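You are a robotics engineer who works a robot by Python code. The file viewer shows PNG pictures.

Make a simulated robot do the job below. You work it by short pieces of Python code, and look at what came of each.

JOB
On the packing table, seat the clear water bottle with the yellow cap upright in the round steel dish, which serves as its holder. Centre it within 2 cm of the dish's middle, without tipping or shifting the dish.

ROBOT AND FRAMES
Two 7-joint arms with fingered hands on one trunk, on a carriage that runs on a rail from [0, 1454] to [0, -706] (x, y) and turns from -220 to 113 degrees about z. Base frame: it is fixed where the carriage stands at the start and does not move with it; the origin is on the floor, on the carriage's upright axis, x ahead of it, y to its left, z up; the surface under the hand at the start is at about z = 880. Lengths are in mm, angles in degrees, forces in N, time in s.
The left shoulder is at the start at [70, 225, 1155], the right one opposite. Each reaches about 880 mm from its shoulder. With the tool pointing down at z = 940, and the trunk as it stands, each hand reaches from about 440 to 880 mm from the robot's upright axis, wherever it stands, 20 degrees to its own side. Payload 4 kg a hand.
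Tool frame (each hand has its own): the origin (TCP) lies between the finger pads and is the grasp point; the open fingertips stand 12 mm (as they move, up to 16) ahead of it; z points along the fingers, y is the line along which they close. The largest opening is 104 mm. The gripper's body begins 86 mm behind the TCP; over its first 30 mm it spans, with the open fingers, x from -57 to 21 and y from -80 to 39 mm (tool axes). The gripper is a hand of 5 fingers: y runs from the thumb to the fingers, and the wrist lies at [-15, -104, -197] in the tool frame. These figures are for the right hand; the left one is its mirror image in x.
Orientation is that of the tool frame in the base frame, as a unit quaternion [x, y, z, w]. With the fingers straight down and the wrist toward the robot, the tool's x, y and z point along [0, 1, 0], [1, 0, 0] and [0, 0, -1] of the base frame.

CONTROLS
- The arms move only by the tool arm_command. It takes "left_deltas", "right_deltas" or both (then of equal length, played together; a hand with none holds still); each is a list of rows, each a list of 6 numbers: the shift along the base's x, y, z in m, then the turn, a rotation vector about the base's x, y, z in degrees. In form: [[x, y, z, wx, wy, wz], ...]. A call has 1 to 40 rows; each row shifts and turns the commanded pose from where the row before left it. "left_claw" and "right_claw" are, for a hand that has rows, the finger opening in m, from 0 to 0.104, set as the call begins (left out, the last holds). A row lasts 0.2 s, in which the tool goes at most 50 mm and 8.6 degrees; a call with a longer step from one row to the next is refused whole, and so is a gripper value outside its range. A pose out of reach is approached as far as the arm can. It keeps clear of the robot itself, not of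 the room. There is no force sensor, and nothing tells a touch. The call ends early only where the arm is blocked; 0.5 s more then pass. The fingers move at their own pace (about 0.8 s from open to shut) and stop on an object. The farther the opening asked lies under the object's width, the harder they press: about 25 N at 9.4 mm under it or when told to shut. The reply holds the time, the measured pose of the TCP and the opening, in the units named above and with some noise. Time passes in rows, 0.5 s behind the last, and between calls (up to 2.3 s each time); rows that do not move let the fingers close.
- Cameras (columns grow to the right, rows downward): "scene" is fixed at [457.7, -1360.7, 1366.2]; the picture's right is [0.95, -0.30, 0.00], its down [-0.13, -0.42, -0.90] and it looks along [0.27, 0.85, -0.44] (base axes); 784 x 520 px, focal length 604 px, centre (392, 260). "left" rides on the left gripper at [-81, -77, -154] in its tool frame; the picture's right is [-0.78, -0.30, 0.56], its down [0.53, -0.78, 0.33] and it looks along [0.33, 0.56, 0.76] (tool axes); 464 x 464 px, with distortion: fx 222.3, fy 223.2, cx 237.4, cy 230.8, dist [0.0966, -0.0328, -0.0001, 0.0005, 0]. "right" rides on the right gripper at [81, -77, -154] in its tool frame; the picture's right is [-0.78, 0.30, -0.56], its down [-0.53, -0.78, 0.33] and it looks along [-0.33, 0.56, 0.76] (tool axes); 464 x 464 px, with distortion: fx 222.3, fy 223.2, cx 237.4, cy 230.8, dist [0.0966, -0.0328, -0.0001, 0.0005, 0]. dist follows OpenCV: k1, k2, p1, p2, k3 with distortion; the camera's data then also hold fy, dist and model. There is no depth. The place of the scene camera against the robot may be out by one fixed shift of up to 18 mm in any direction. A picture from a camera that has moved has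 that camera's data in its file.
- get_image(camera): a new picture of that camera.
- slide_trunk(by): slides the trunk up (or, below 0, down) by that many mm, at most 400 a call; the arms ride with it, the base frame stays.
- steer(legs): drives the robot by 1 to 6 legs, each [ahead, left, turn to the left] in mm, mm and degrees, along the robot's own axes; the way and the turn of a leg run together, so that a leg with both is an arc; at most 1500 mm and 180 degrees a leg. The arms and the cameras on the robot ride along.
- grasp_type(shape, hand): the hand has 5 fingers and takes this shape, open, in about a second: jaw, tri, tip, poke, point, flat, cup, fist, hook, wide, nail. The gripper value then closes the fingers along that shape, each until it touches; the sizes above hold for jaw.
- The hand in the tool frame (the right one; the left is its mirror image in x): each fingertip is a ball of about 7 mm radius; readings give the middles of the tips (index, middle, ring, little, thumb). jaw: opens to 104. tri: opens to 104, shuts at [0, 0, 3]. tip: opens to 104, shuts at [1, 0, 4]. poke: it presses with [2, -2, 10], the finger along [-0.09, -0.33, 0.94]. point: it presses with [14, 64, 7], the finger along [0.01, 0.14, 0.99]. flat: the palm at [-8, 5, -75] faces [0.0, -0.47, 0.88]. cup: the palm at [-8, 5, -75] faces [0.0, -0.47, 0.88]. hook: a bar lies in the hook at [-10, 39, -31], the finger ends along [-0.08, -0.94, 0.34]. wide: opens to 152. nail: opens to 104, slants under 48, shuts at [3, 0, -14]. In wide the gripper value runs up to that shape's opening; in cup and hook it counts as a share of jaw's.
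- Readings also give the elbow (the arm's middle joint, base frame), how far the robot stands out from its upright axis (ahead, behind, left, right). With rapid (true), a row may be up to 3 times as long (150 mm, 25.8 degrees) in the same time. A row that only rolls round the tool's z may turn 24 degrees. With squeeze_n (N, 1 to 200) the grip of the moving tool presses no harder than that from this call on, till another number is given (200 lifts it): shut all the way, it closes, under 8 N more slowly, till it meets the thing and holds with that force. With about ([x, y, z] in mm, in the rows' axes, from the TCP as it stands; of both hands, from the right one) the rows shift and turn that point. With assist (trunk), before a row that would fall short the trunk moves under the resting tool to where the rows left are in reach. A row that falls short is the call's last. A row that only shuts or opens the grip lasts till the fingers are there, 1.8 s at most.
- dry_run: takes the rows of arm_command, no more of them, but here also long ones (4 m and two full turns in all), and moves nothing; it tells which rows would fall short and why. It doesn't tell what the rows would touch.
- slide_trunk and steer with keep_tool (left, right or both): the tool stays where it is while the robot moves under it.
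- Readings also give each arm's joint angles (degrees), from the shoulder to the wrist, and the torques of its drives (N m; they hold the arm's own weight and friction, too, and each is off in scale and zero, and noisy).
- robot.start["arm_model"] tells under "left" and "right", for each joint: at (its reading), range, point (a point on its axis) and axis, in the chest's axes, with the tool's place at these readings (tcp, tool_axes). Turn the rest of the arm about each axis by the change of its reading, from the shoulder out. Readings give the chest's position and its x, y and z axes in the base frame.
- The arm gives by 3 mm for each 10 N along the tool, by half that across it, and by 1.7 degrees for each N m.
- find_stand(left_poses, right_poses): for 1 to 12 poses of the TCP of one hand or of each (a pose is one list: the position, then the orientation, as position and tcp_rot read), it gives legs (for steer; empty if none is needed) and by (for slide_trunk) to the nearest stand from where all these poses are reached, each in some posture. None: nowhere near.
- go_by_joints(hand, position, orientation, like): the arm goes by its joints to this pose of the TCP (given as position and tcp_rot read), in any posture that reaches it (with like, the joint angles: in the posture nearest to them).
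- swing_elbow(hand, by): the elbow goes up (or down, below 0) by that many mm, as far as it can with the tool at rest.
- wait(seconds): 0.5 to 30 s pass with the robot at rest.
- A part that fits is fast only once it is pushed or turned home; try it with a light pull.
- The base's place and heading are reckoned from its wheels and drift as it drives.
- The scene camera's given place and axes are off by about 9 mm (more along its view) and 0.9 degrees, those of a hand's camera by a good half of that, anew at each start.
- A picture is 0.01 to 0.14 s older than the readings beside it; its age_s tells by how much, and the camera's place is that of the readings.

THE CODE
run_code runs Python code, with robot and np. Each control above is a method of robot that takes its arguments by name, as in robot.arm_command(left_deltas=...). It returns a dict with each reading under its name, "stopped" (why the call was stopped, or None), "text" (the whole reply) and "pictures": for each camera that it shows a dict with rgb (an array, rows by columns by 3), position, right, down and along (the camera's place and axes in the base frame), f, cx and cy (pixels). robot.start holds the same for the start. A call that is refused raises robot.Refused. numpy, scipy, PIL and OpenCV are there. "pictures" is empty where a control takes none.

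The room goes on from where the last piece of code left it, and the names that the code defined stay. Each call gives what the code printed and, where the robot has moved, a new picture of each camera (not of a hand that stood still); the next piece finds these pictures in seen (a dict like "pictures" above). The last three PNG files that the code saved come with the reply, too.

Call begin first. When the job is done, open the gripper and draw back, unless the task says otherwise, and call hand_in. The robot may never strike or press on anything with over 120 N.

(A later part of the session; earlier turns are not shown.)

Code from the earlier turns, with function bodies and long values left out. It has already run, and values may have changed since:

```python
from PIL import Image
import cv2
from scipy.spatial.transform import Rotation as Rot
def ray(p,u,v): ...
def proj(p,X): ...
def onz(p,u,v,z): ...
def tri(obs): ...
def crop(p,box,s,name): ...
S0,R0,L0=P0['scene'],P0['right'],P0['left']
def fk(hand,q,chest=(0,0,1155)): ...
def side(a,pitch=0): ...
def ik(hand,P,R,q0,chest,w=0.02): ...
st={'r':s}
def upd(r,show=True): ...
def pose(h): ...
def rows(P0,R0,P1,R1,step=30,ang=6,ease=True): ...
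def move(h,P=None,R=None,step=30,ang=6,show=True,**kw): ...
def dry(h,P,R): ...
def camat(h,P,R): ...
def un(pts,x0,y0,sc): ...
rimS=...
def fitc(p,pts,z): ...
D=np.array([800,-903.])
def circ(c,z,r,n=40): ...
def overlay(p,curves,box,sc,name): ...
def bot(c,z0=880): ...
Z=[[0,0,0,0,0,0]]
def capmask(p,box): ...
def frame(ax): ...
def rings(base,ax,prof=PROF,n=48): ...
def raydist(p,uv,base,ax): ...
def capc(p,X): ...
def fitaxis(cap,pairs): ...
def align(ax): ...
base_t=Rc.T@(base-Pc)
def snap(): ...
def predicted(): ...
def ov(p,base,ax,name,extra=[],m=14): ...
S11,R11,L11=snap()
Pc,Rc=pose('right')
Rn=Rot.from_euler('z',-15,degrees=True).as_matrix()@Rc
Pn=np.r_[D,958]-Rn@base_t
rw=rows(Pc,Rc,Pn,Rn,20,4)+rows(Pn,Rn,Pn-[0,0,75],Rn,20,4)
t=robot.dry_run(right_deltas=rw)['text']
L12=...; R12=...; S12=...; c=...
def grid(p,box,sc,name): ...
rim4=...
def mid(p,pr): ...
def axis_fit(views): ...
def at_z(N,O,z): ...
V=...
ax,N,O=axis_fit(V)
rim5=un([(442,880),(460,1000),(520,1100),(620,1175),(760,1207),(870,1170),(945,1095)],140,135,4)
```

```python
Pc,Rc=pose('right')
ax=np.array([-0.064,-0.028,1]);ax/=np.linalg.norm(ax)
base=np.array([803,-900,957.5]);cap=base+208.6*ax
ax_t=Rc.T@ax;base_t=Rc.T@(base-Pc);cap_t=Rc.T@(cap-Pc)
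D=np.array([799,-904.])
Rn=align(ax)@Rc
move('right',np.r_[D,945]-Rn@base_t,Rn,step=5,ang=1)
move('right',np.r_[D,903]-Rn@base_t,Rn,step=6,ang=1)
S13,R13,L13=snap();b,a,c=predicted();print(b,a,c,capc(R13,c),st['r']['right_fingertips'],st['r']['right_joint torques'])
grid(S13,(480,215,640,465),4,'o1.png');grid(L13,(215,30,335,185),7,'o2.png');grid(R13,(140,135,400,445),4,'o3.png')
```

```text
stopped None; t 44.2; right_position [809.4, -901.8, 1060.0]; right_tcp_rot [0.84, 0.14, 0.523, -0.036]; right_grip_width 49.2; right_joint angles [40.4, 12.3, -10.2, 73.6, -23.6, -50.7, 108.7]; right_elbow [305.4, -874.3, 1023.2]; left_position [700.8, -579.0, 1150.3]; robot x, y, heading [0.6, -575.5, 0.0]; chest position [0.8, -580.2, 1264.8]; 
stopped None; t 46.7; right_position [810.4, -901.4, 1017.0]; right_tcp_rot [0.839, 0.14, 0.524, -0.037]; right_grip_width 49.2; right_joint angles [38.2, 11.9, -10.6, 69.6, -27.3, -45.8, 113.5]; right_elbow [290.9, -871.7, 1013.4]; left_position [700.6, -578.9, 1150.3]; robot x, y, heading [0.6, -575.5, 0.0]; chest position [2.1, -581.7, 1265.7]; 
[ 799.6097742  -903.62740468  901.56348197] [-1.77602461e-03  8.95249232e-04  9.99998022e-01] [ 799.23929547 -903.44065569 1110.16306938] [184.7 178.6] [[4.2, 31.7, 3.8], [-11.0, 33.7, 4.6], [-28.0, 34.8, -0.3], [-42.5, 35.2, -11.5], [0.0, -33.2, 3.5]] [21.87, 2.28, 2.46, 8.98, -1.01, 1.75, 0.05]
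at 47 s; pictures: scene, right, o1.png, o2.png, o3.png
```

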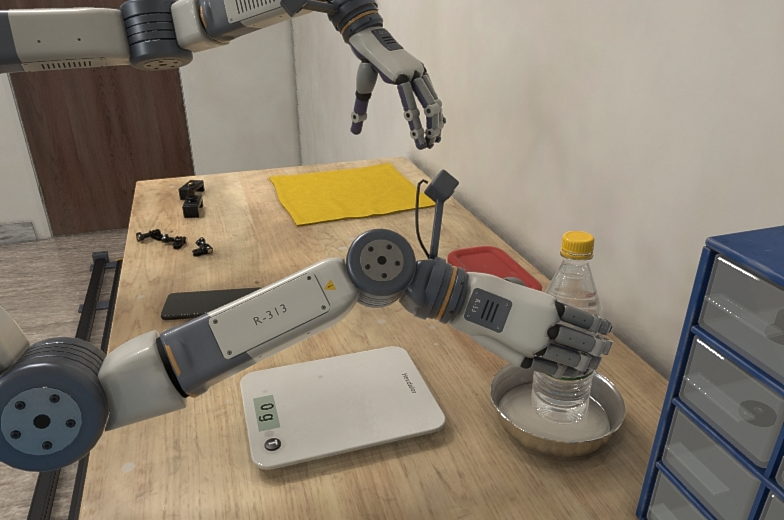

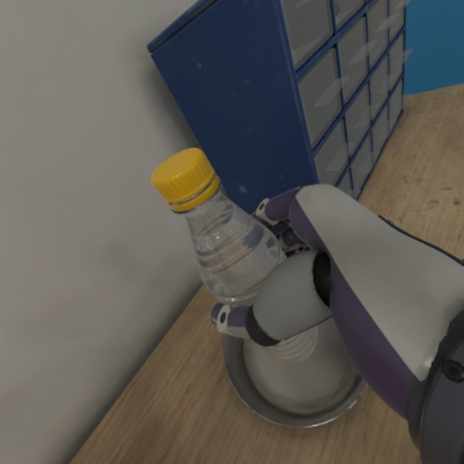

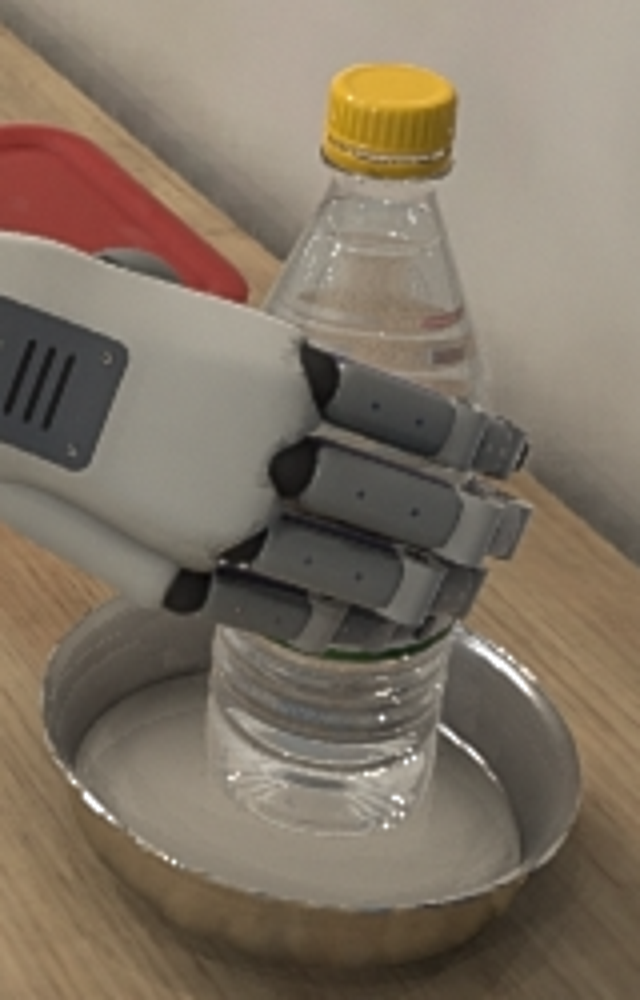

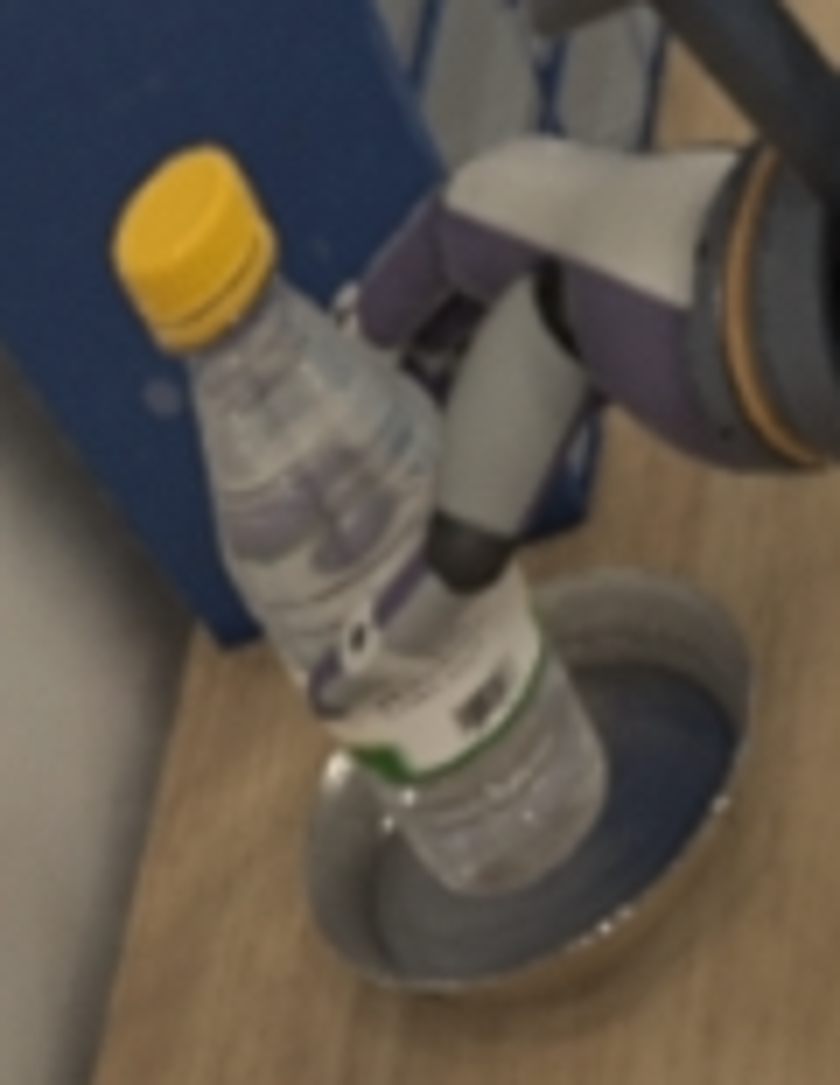

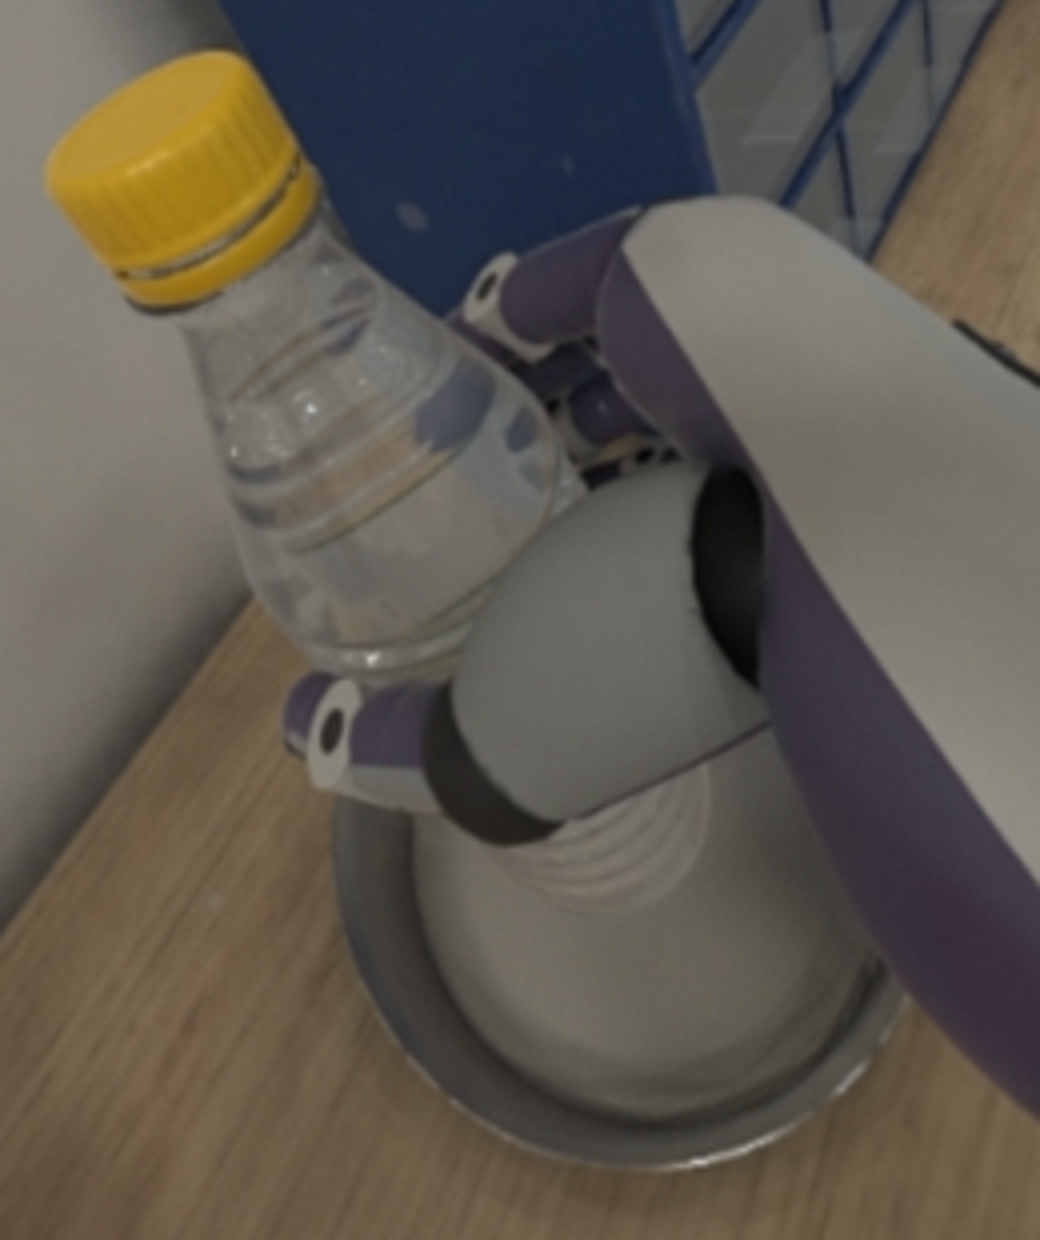

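```python
V=[(S13,un([(326,120),(456,128)],480,215,4),un([(208,730),(437,760)],480,215,4)),
   (L13,un([(125,285),(248,185)],215,30,7),un([(420,860),(603,750)],215,30,7)),
   (R13,un([(80,228),(276,113)],140,135,4),un([(505,868),(711,780)],140,135,4))]
ax,N,O=axis_fit(V);print(ax,np.degrees(np.arccos(ax[2])))
for z in(902,1110):print(z,at_z(N,O,z),at_z(N[1:],O[1:],z))
print('cap',tri([(R13,*capc(R13,c)),(L13,*capc(L13,c))]))
rim6=un([(332,830),(350,950),(420,1070),(530,1145),(670,1170),(790,1135),(870,1065)],140,135,4)
for z in(918,922,926):print(z,fitc(R13,rim6,z))
# offset of the bottle plane from the dish centre, each camera in its own terms
for n,o,dc in zip(N,O,[fitc(S0,rimS,924),fitc(L11,rim4,922),fitc(R13,rim6,922)]):
    print(dc,'bottle minus dish along',n.round(2),round(float(n@(o-np.r_[dc[:2],902])),1))
```

```text
normals [[-0.814, 0.58, -0.033], [0.854, 0.521, 0.009], [0.478, 0.878, 0.006]] tilt per view [-1.9  0.5  0.4] res [-0.2 -0.4  0.3]
[-0.02630112  0.01394456  0.9995568 ] 1.7058963805279017
902 (array([ 801.8, -904. ]), array([-0.2, -0.4,  0.4])) (array([ 802.9, -905.1]), array([-0., -0.]))
1110 (array([ 796.3, -901.1]), array([-0.9, -1.7,  1.6])) (array([ 801. , -905.5]), array([-0., -0.]))
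cap (array([ 799.3, -903.8, 1110.8]), [1.1, 1.1])
918 [ 7.996e+02 -9.090e+02  7.790e+01  2.000e-01]
922 [ 7.978e+02 -9.080e+02  7.660e+01  2.000e-01]
926 [ 7.959e+02 -9.069e+02  7.530e+01  2.000e-01]
[ 8.002e+02 -8.958e+02  7.450e+01  7.000e-01] bottle minus dish along [-0.81  0.58 -0.03] -5.8
[ 8.001e+02 -9.081e+02  7.470e+01  9.000e-01] bottle minus dish along [0.85 0.52 0.01] 4.0
[ 7.978e+02 -9.080e+02  7.660e+01  2.000e-01] bottle minus dish along [0.48 0.88 0.01] 5.0
at 47 s; pictures: none, as the robot has not moved
```

```python
Pc,Rc=pose('right')
ax=np.array([-0.017,0.004,1]);ax/=np.linalg.norm(ax)
base=np.array([802.5,-904.5,902]);cap=base+208.6*ax
ax_t=Rc.T@ax;base_t=Rc.T@(base-Pc);cap_t=Rc.T@(cap-Pc)
Rn=align(ax)@Rc
move('right',np.array([798,-905,894])-Rn@base_t,Rn,step=3,ang=0.5)
def log():
    r=st['r'];b,a,c=predicted();Rr=robot.get_image(camera='right')['pictures']['right']
    print(b.round(1),r['right_joint torques'],r['right_grip_width'],capc(Rr,c));return np.array(r['right_joint torques'])
t0=log()
for i in range(4):
    upd(robot.arm_command(right_deltas=[[0,0,-0.00125,0,0,0]]*2),False);t=log()
    if t[5]<t0[5]-0.45 and t[3]<t0[3]-0.8:break
```

```text
stopped None; t 48.0; right_position [808.1, -904.3, 1010.8]; right_tcp_rot [0.844, 0.139, 0.517, -0.04]; right_grip_width 49.2; right_joint angles [37.7, 11.9, -10.4, 69.7, -26.5, -46.0, 113.0]; right_elbow [290.8, -872.2, 1015.2]; left_position [700.7, -579.0, 1150.4]; robot x, y, heading [0.6, -575.5, 0.0]; chest position [2.1, -581.8, 1265.7]; 
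[ 798.1 -907.   895.9] [21.95, 2.81, 2.58, 9.46, -0.98, 1.62, 0.05] 49.2 [185.2 178.5]
[ 798.9 -906.5  894.1] [21.11, 2.07, 2.68, 8.54, -0.92, 1.6, 0.01] 49.2 [182.7 174.7]
[ 796.7 -905.8  892.8] [18.18, 1.5, 1.79, 7.49, -0.45, 0.85, -0.17] 49.2 [184.4 175.7]
at 49 s; pictures: scene, right
```

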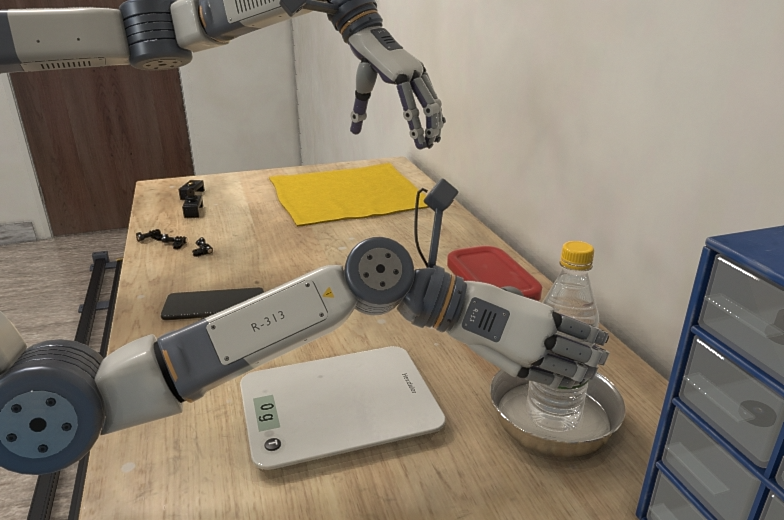

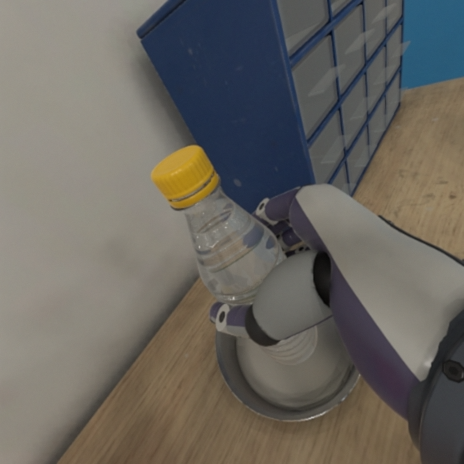

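```python
upd(robot.arm_command(right_deltas=Z*3,right_claw=0.0,squeeze_n=6),False);log()
for w in (0.055,0.062,0.070,0.080):
    upd(robot.arm_command(right_deltas=Z*2,right_claw=w),False);log()
print(st['r']['right_fingertips'])
S14,R14,L14=snap()
grid(S14,(480,215,640,465),4,'o1.png');grid(L14,(215,30,335,185),7,'o2.png')
```

```text
[ 796.2 -905.3  892.6] [16.82, 1.67, 1.59, 5.79, -0.37, 0.36, -0.26] 52.2 [184.4 175.6]
[ 798.1 -905.8  889.8] [18.11, 2.32, 2.27, 6.86, -0.54, 0.71, -0.16] 56.0 [180.4 167.4]
[ 798.1 -906.   890. ] [18.17, 2.71, 2.03, 6.78, -0.52, 0.81, -0.14] 62.3 [180.1 168. ]
[ 798.1 -906.   890. ] [18.07, 2.31, 1.99, 6.77, -0.55, 0.81, -0.16] 70.0 [180.2 168. ]
[ 798.1 -906.   890. ] [18.11, 2.26, 1.9, 6.76, -0.52, 0.8, -0.14] 81.3 [180.4 168. ]
[[6.2, 46.6, 4.5], [-10.7, 47.0, 3.9], [-28.4, 46.9, 0.0], [-41.9, 48.0, -13.5], [0.8, -48.6, 3.5]]
at 54 s; pictures: scene, right, o1.png, o2.png
```

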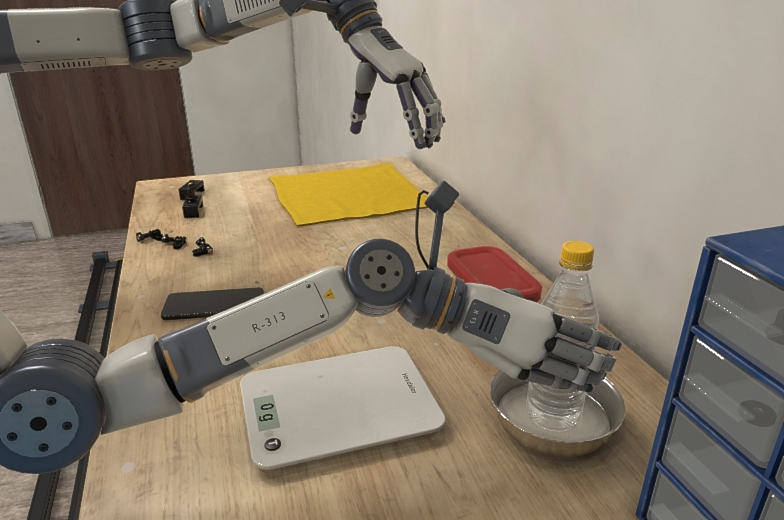

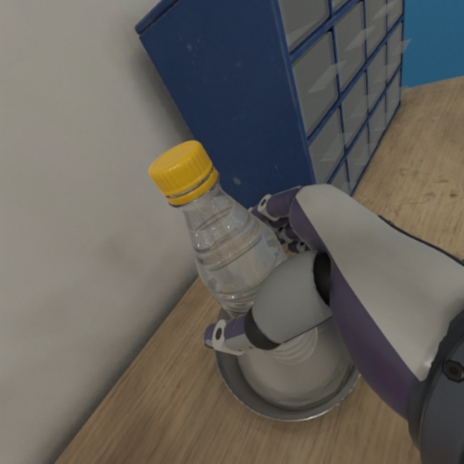

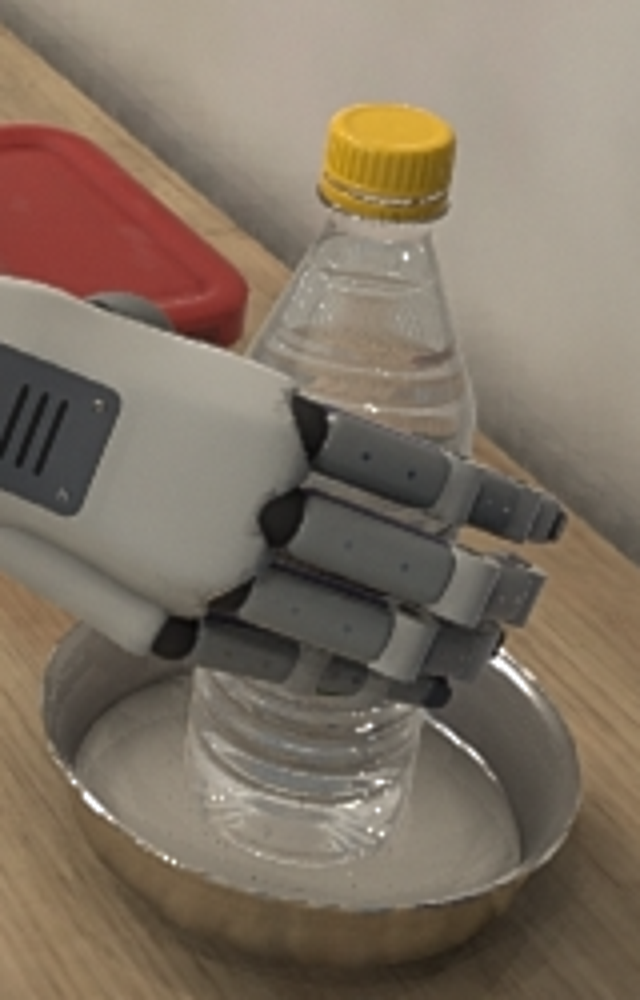

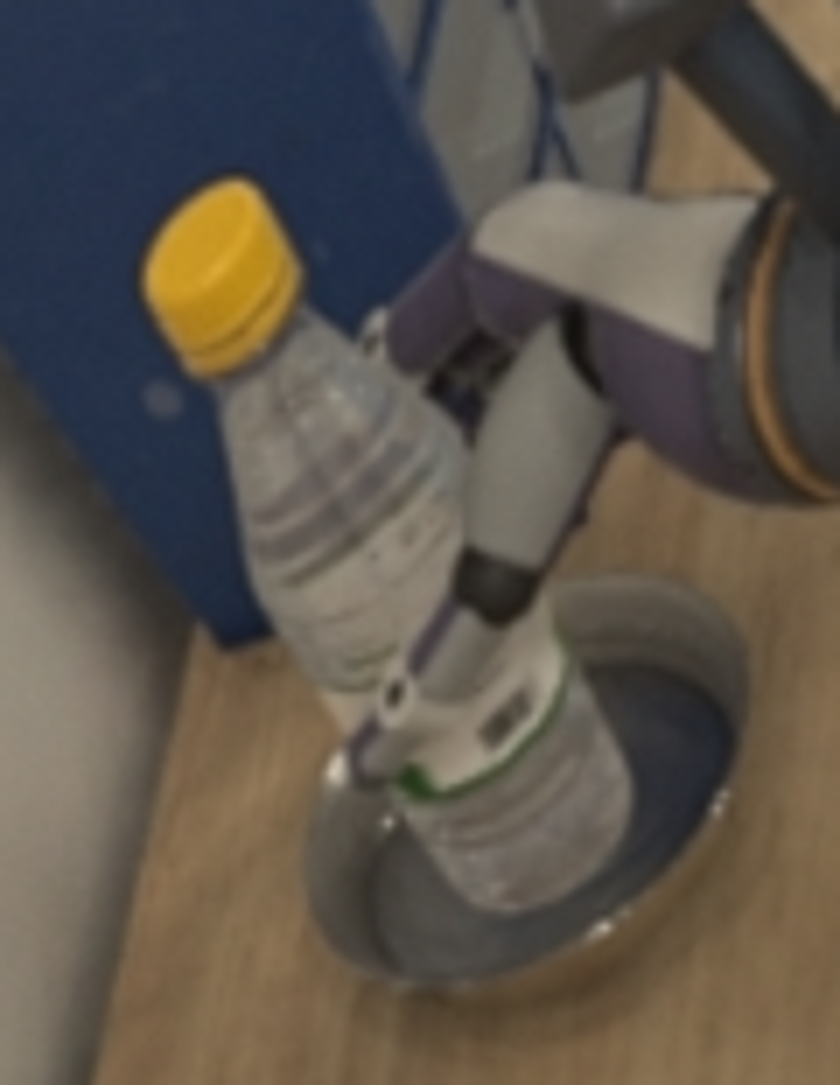

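```python
upd(robot.arm_command(right_deltas=Z*3,right_claw=0.104))
Pc,Rc=pose('right');print(Rc.round(2))
move('right',Pc-100*Rc[:,2],Rc,step=9)
move('right',pose('right')[0]+[-90,0,70],Rc,step=18)
upd(robot.wait(seconds=2))
S15,R15,L15=snap()
grid(S15,(480,215,640,465),4,'o1.png');grid(L15,(215,30,335,185),7,'o2.png')
```

```text
stopped None; t 60.0; right_position [808.2, -903.3, 1004.8]; right_tcp_rot [0.844, 0.139, 0.516, -0.04]; right_grip_width 97.9; right_joint angles [37.7, 11.8, -10.3, 68.7, -27.1, -45.2, 113.5]; right_elbow [292.4, -871.9, 1014.3]; left_position [700.3, -578.5, 1150.5]; robot x, y, heading [0.6, -575.5, 0.0]; chest position [-0.3, -580.5, 1265.2]; 
[[ 0.43  0.28  0.86]
 [ 0.19 -0.96  0.21]
 [ 0.88  0.08 -0.46]]
stopped None; t 63.5; right_position [723.6, -923.6, 1051.6]; right_tcp_rot [0.844, 0.139, 0.516, -0.04]; right_grip_width 97.9; right_joint angles [26.2, 18.1, -7.2, 95.3, -17.5, -58.5, 105.5]; right_elbow [231.1, -906.2, 986.5]; left_position [700.3, -578.5, 1150.5]; robot x, y, heading [0.6, -575.5, 0.0]; chest position [-0.3, -580.5, 1265.8]; 
stopped None; t 65.8; right_position [633.3, -923.2, 1123.5]; right_tcp_rot [0.844, 0.138, 0.516, -0.04]; right_grip_width 97.9; right_joint angles [20.7, 22.7, -3.2, 118.8, -10.9, -75.7, 99.9]; right_elbow [201.1, -935.6, 978.8]; left_position [700.3, -578.5, 1150.5]; robot x, y, heading [0.6, -575.5, 0.0]; chest position [-0.3, -580.6, 1265.1]; 
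stopped None; t 67.8; right_position [633.5, -922.7, 1123.4]; right_tcp_rot [0.844, 0.139, 0.516, -0.04]; right_grip_width 97.9; right_joint angles [20.7, 22.6, -3.2, 118.8, -10.9, -75.6, 99.9]; right_elbow [201.1, -935.6, 978.8]; left_position [700.3, -578.5, 1150.5]; robot x, y, heading [0.6, -575.5, 0.0]; chest position [-0.3, -580.5, 1265.1];
at 68 s; pictures: scene, right, o1.png, o2.png
```

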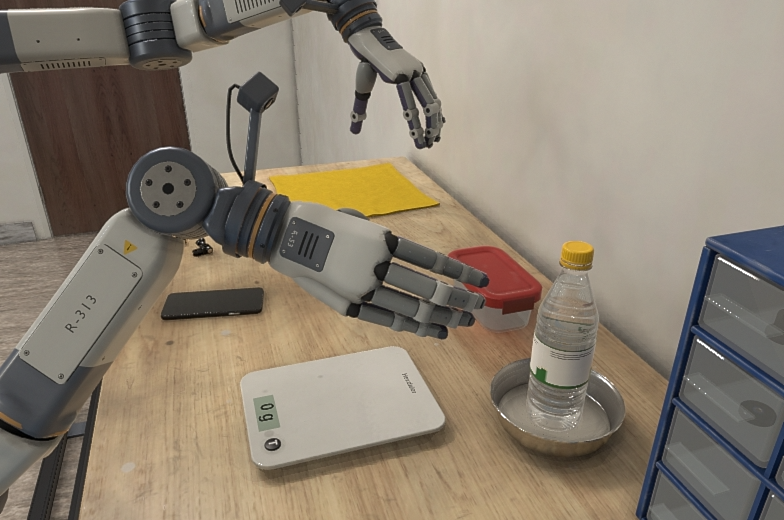

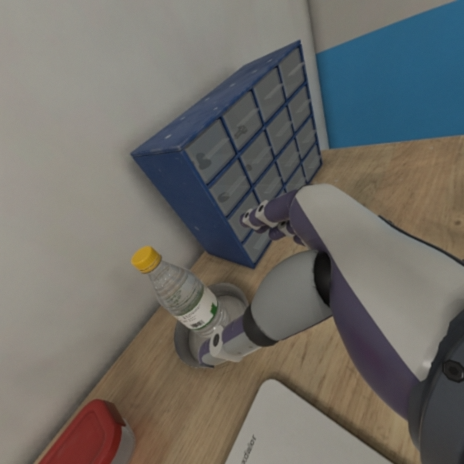

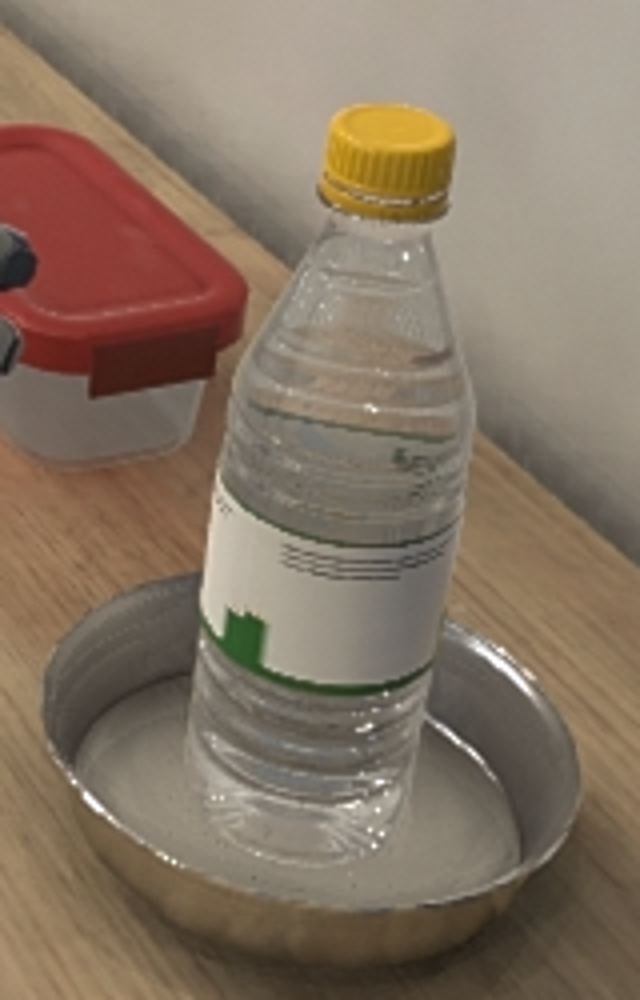

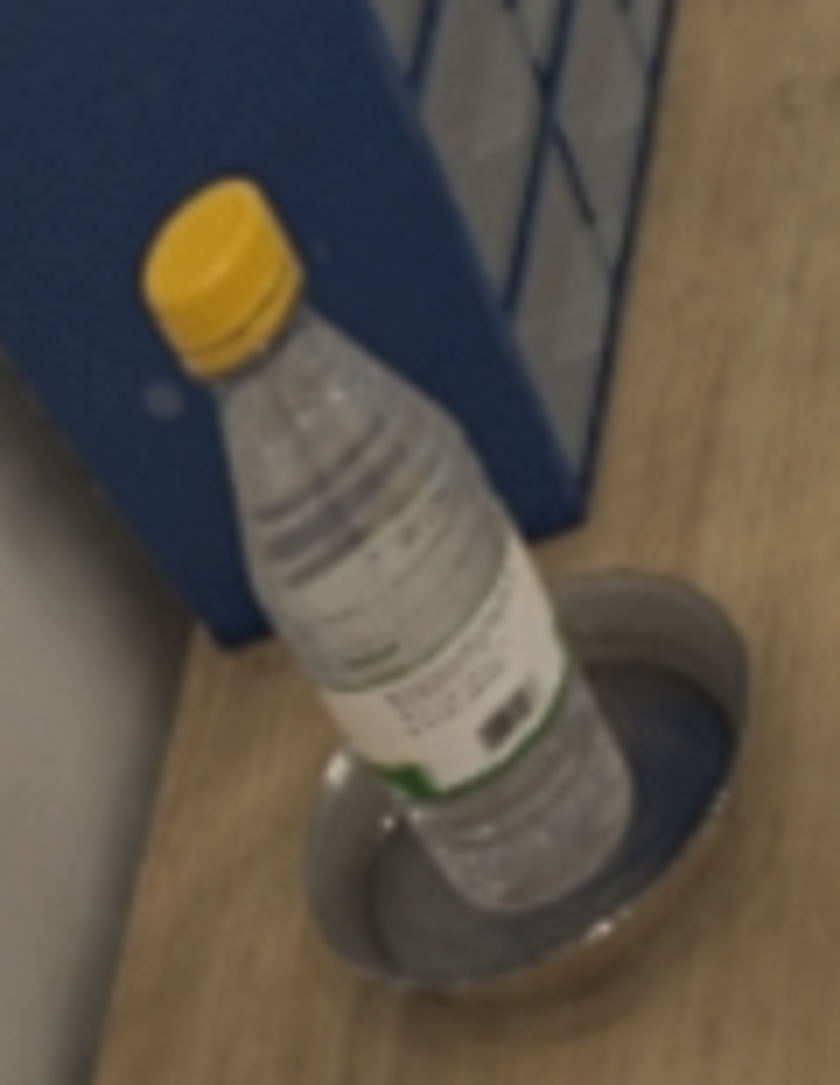

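```python
V=[(S15,un([(322,160),(452,170)],480,215,4),un([(187,760),(415,790)],480,215,4)),
   (L15,un([(153,315),(276,215)],215,30,7),un([(447,880),(630,775)],215,30,7))]
ax,N,O=axis_fit(V);print('tilt',np.degrees(np.arccos(ax[2])))
off=[n@(o-np.r_[dc[:2],905]) for n,o,dc in zip(N,O,[fitc(S0,rimS,924),fitc(L11,rim4,922)])]
print('offset from dish centre',np.linalg.solve(N[:,:2],off).round(1))
def shift(a,b,box):
    g=lambda p:cv2.cvtColor(p['rgb'][box[1]:box[3],box[0]:box[2]],cv2.COLOR_RGB2GRAY).astype(np.float32)
    return np.round(cv2.phaseCorrelate(g(a),g(b))[0],2)
print('dish shift px',shift(S0,S15,(482,385,526,455)),shift(S0,S15,(598,365,634,455)))
move('left',[560,-560,1210],Rot.from_euler('z',20,degrees=True).as_matrix()@pose('left')[1],step=25,ang=5)
S16=robot.get_image(camera='scene')['pictures']['scene']
Image.fromarray(np.hstack([S0['rgb'][220:480,430:660],S16['rgb'][220:480,430:660]])).resize((1380,780),Image.BICUBIC).save('cmp.png')
```

```text
normals [[-0.807, 0.59, -0.007], [0.854, 0.52, 0.003]] tilt per view [-0.4  0.2] res [ 0. -0.]
tilt 0.3805118837212494
offset from dish centre [1.1 0.2]
dish shift px [ 0.55 -0.13] [-0.01 -0.02]
stopped None; t 72.6; right_position [633.3, -922.8, 1123.6]; right_tcp_rot [0.844, 0.139, 0.516, -0.04]; right_grip_width 97.9; right_joint angles [20.6, 22.6, -3.2, 118.8, -10.9, -75.6, 99.9]; right_elbow [197.1, -932.5, 976.4]; left_position [559.0, -559.7, 1209.4]; robot x, y, heading [0.6, -575.5, 0.0]; chest position [0.4, -579.8, 1264.7];
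at 73 s; pictures: scene, left, cmp.png
```

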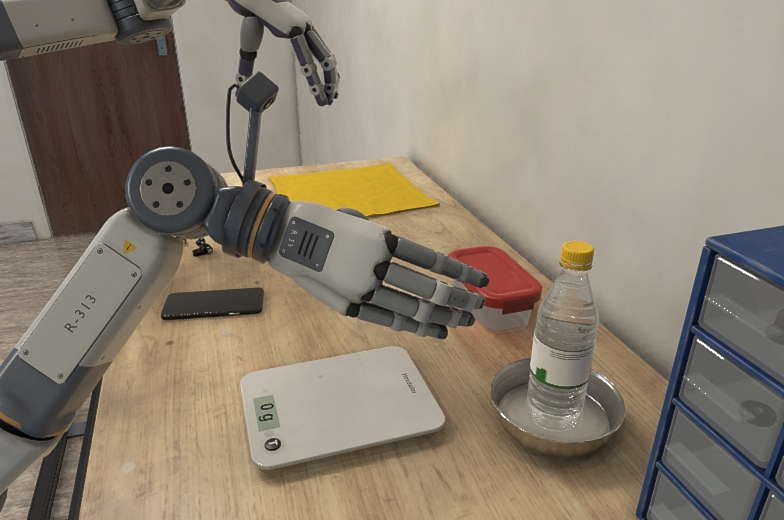

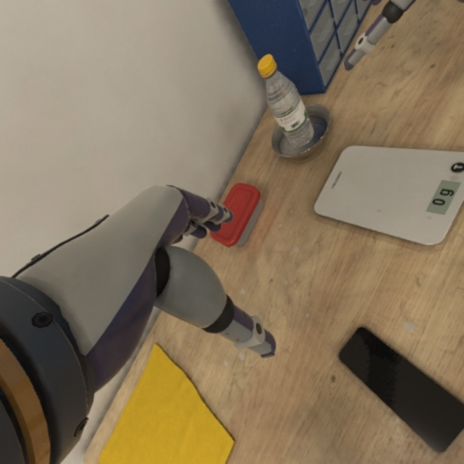

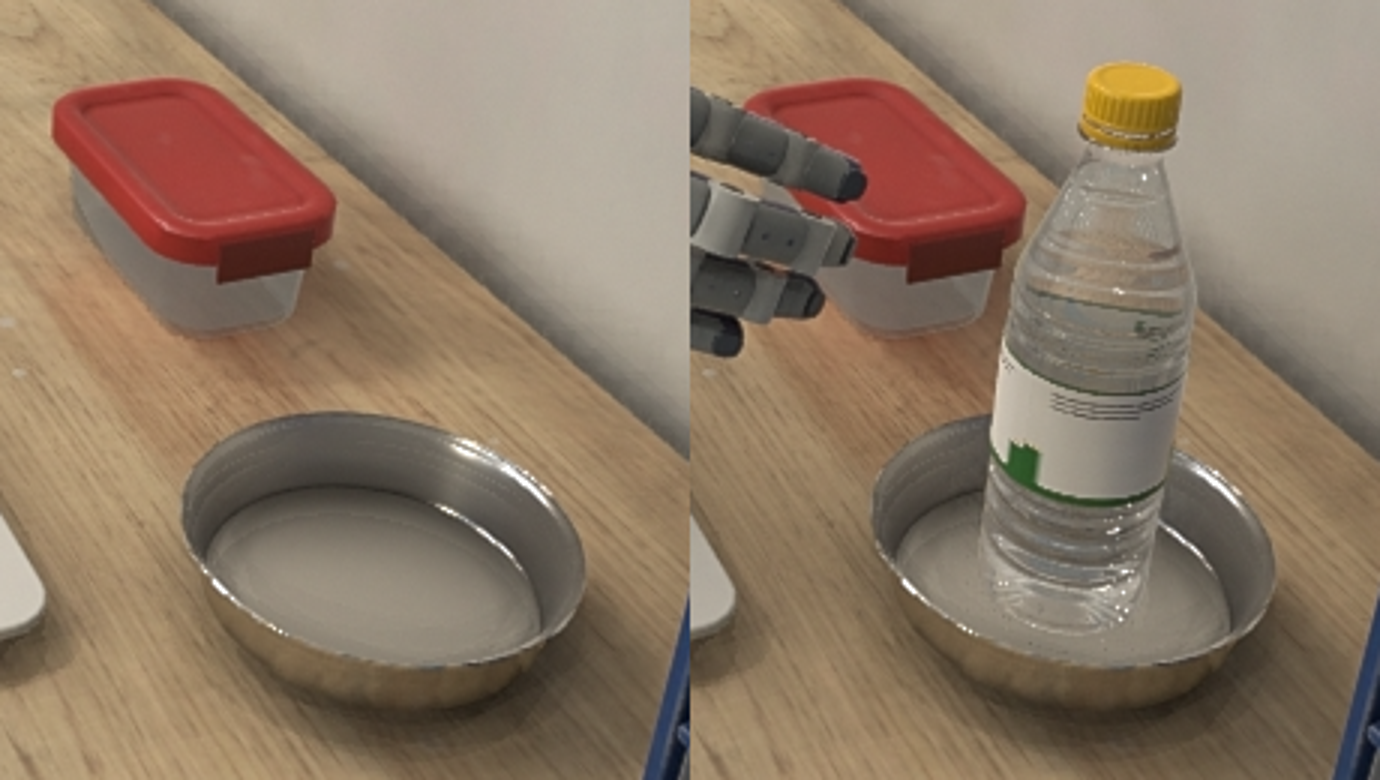

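Request:
hand_in()

```text
Handed in.
```

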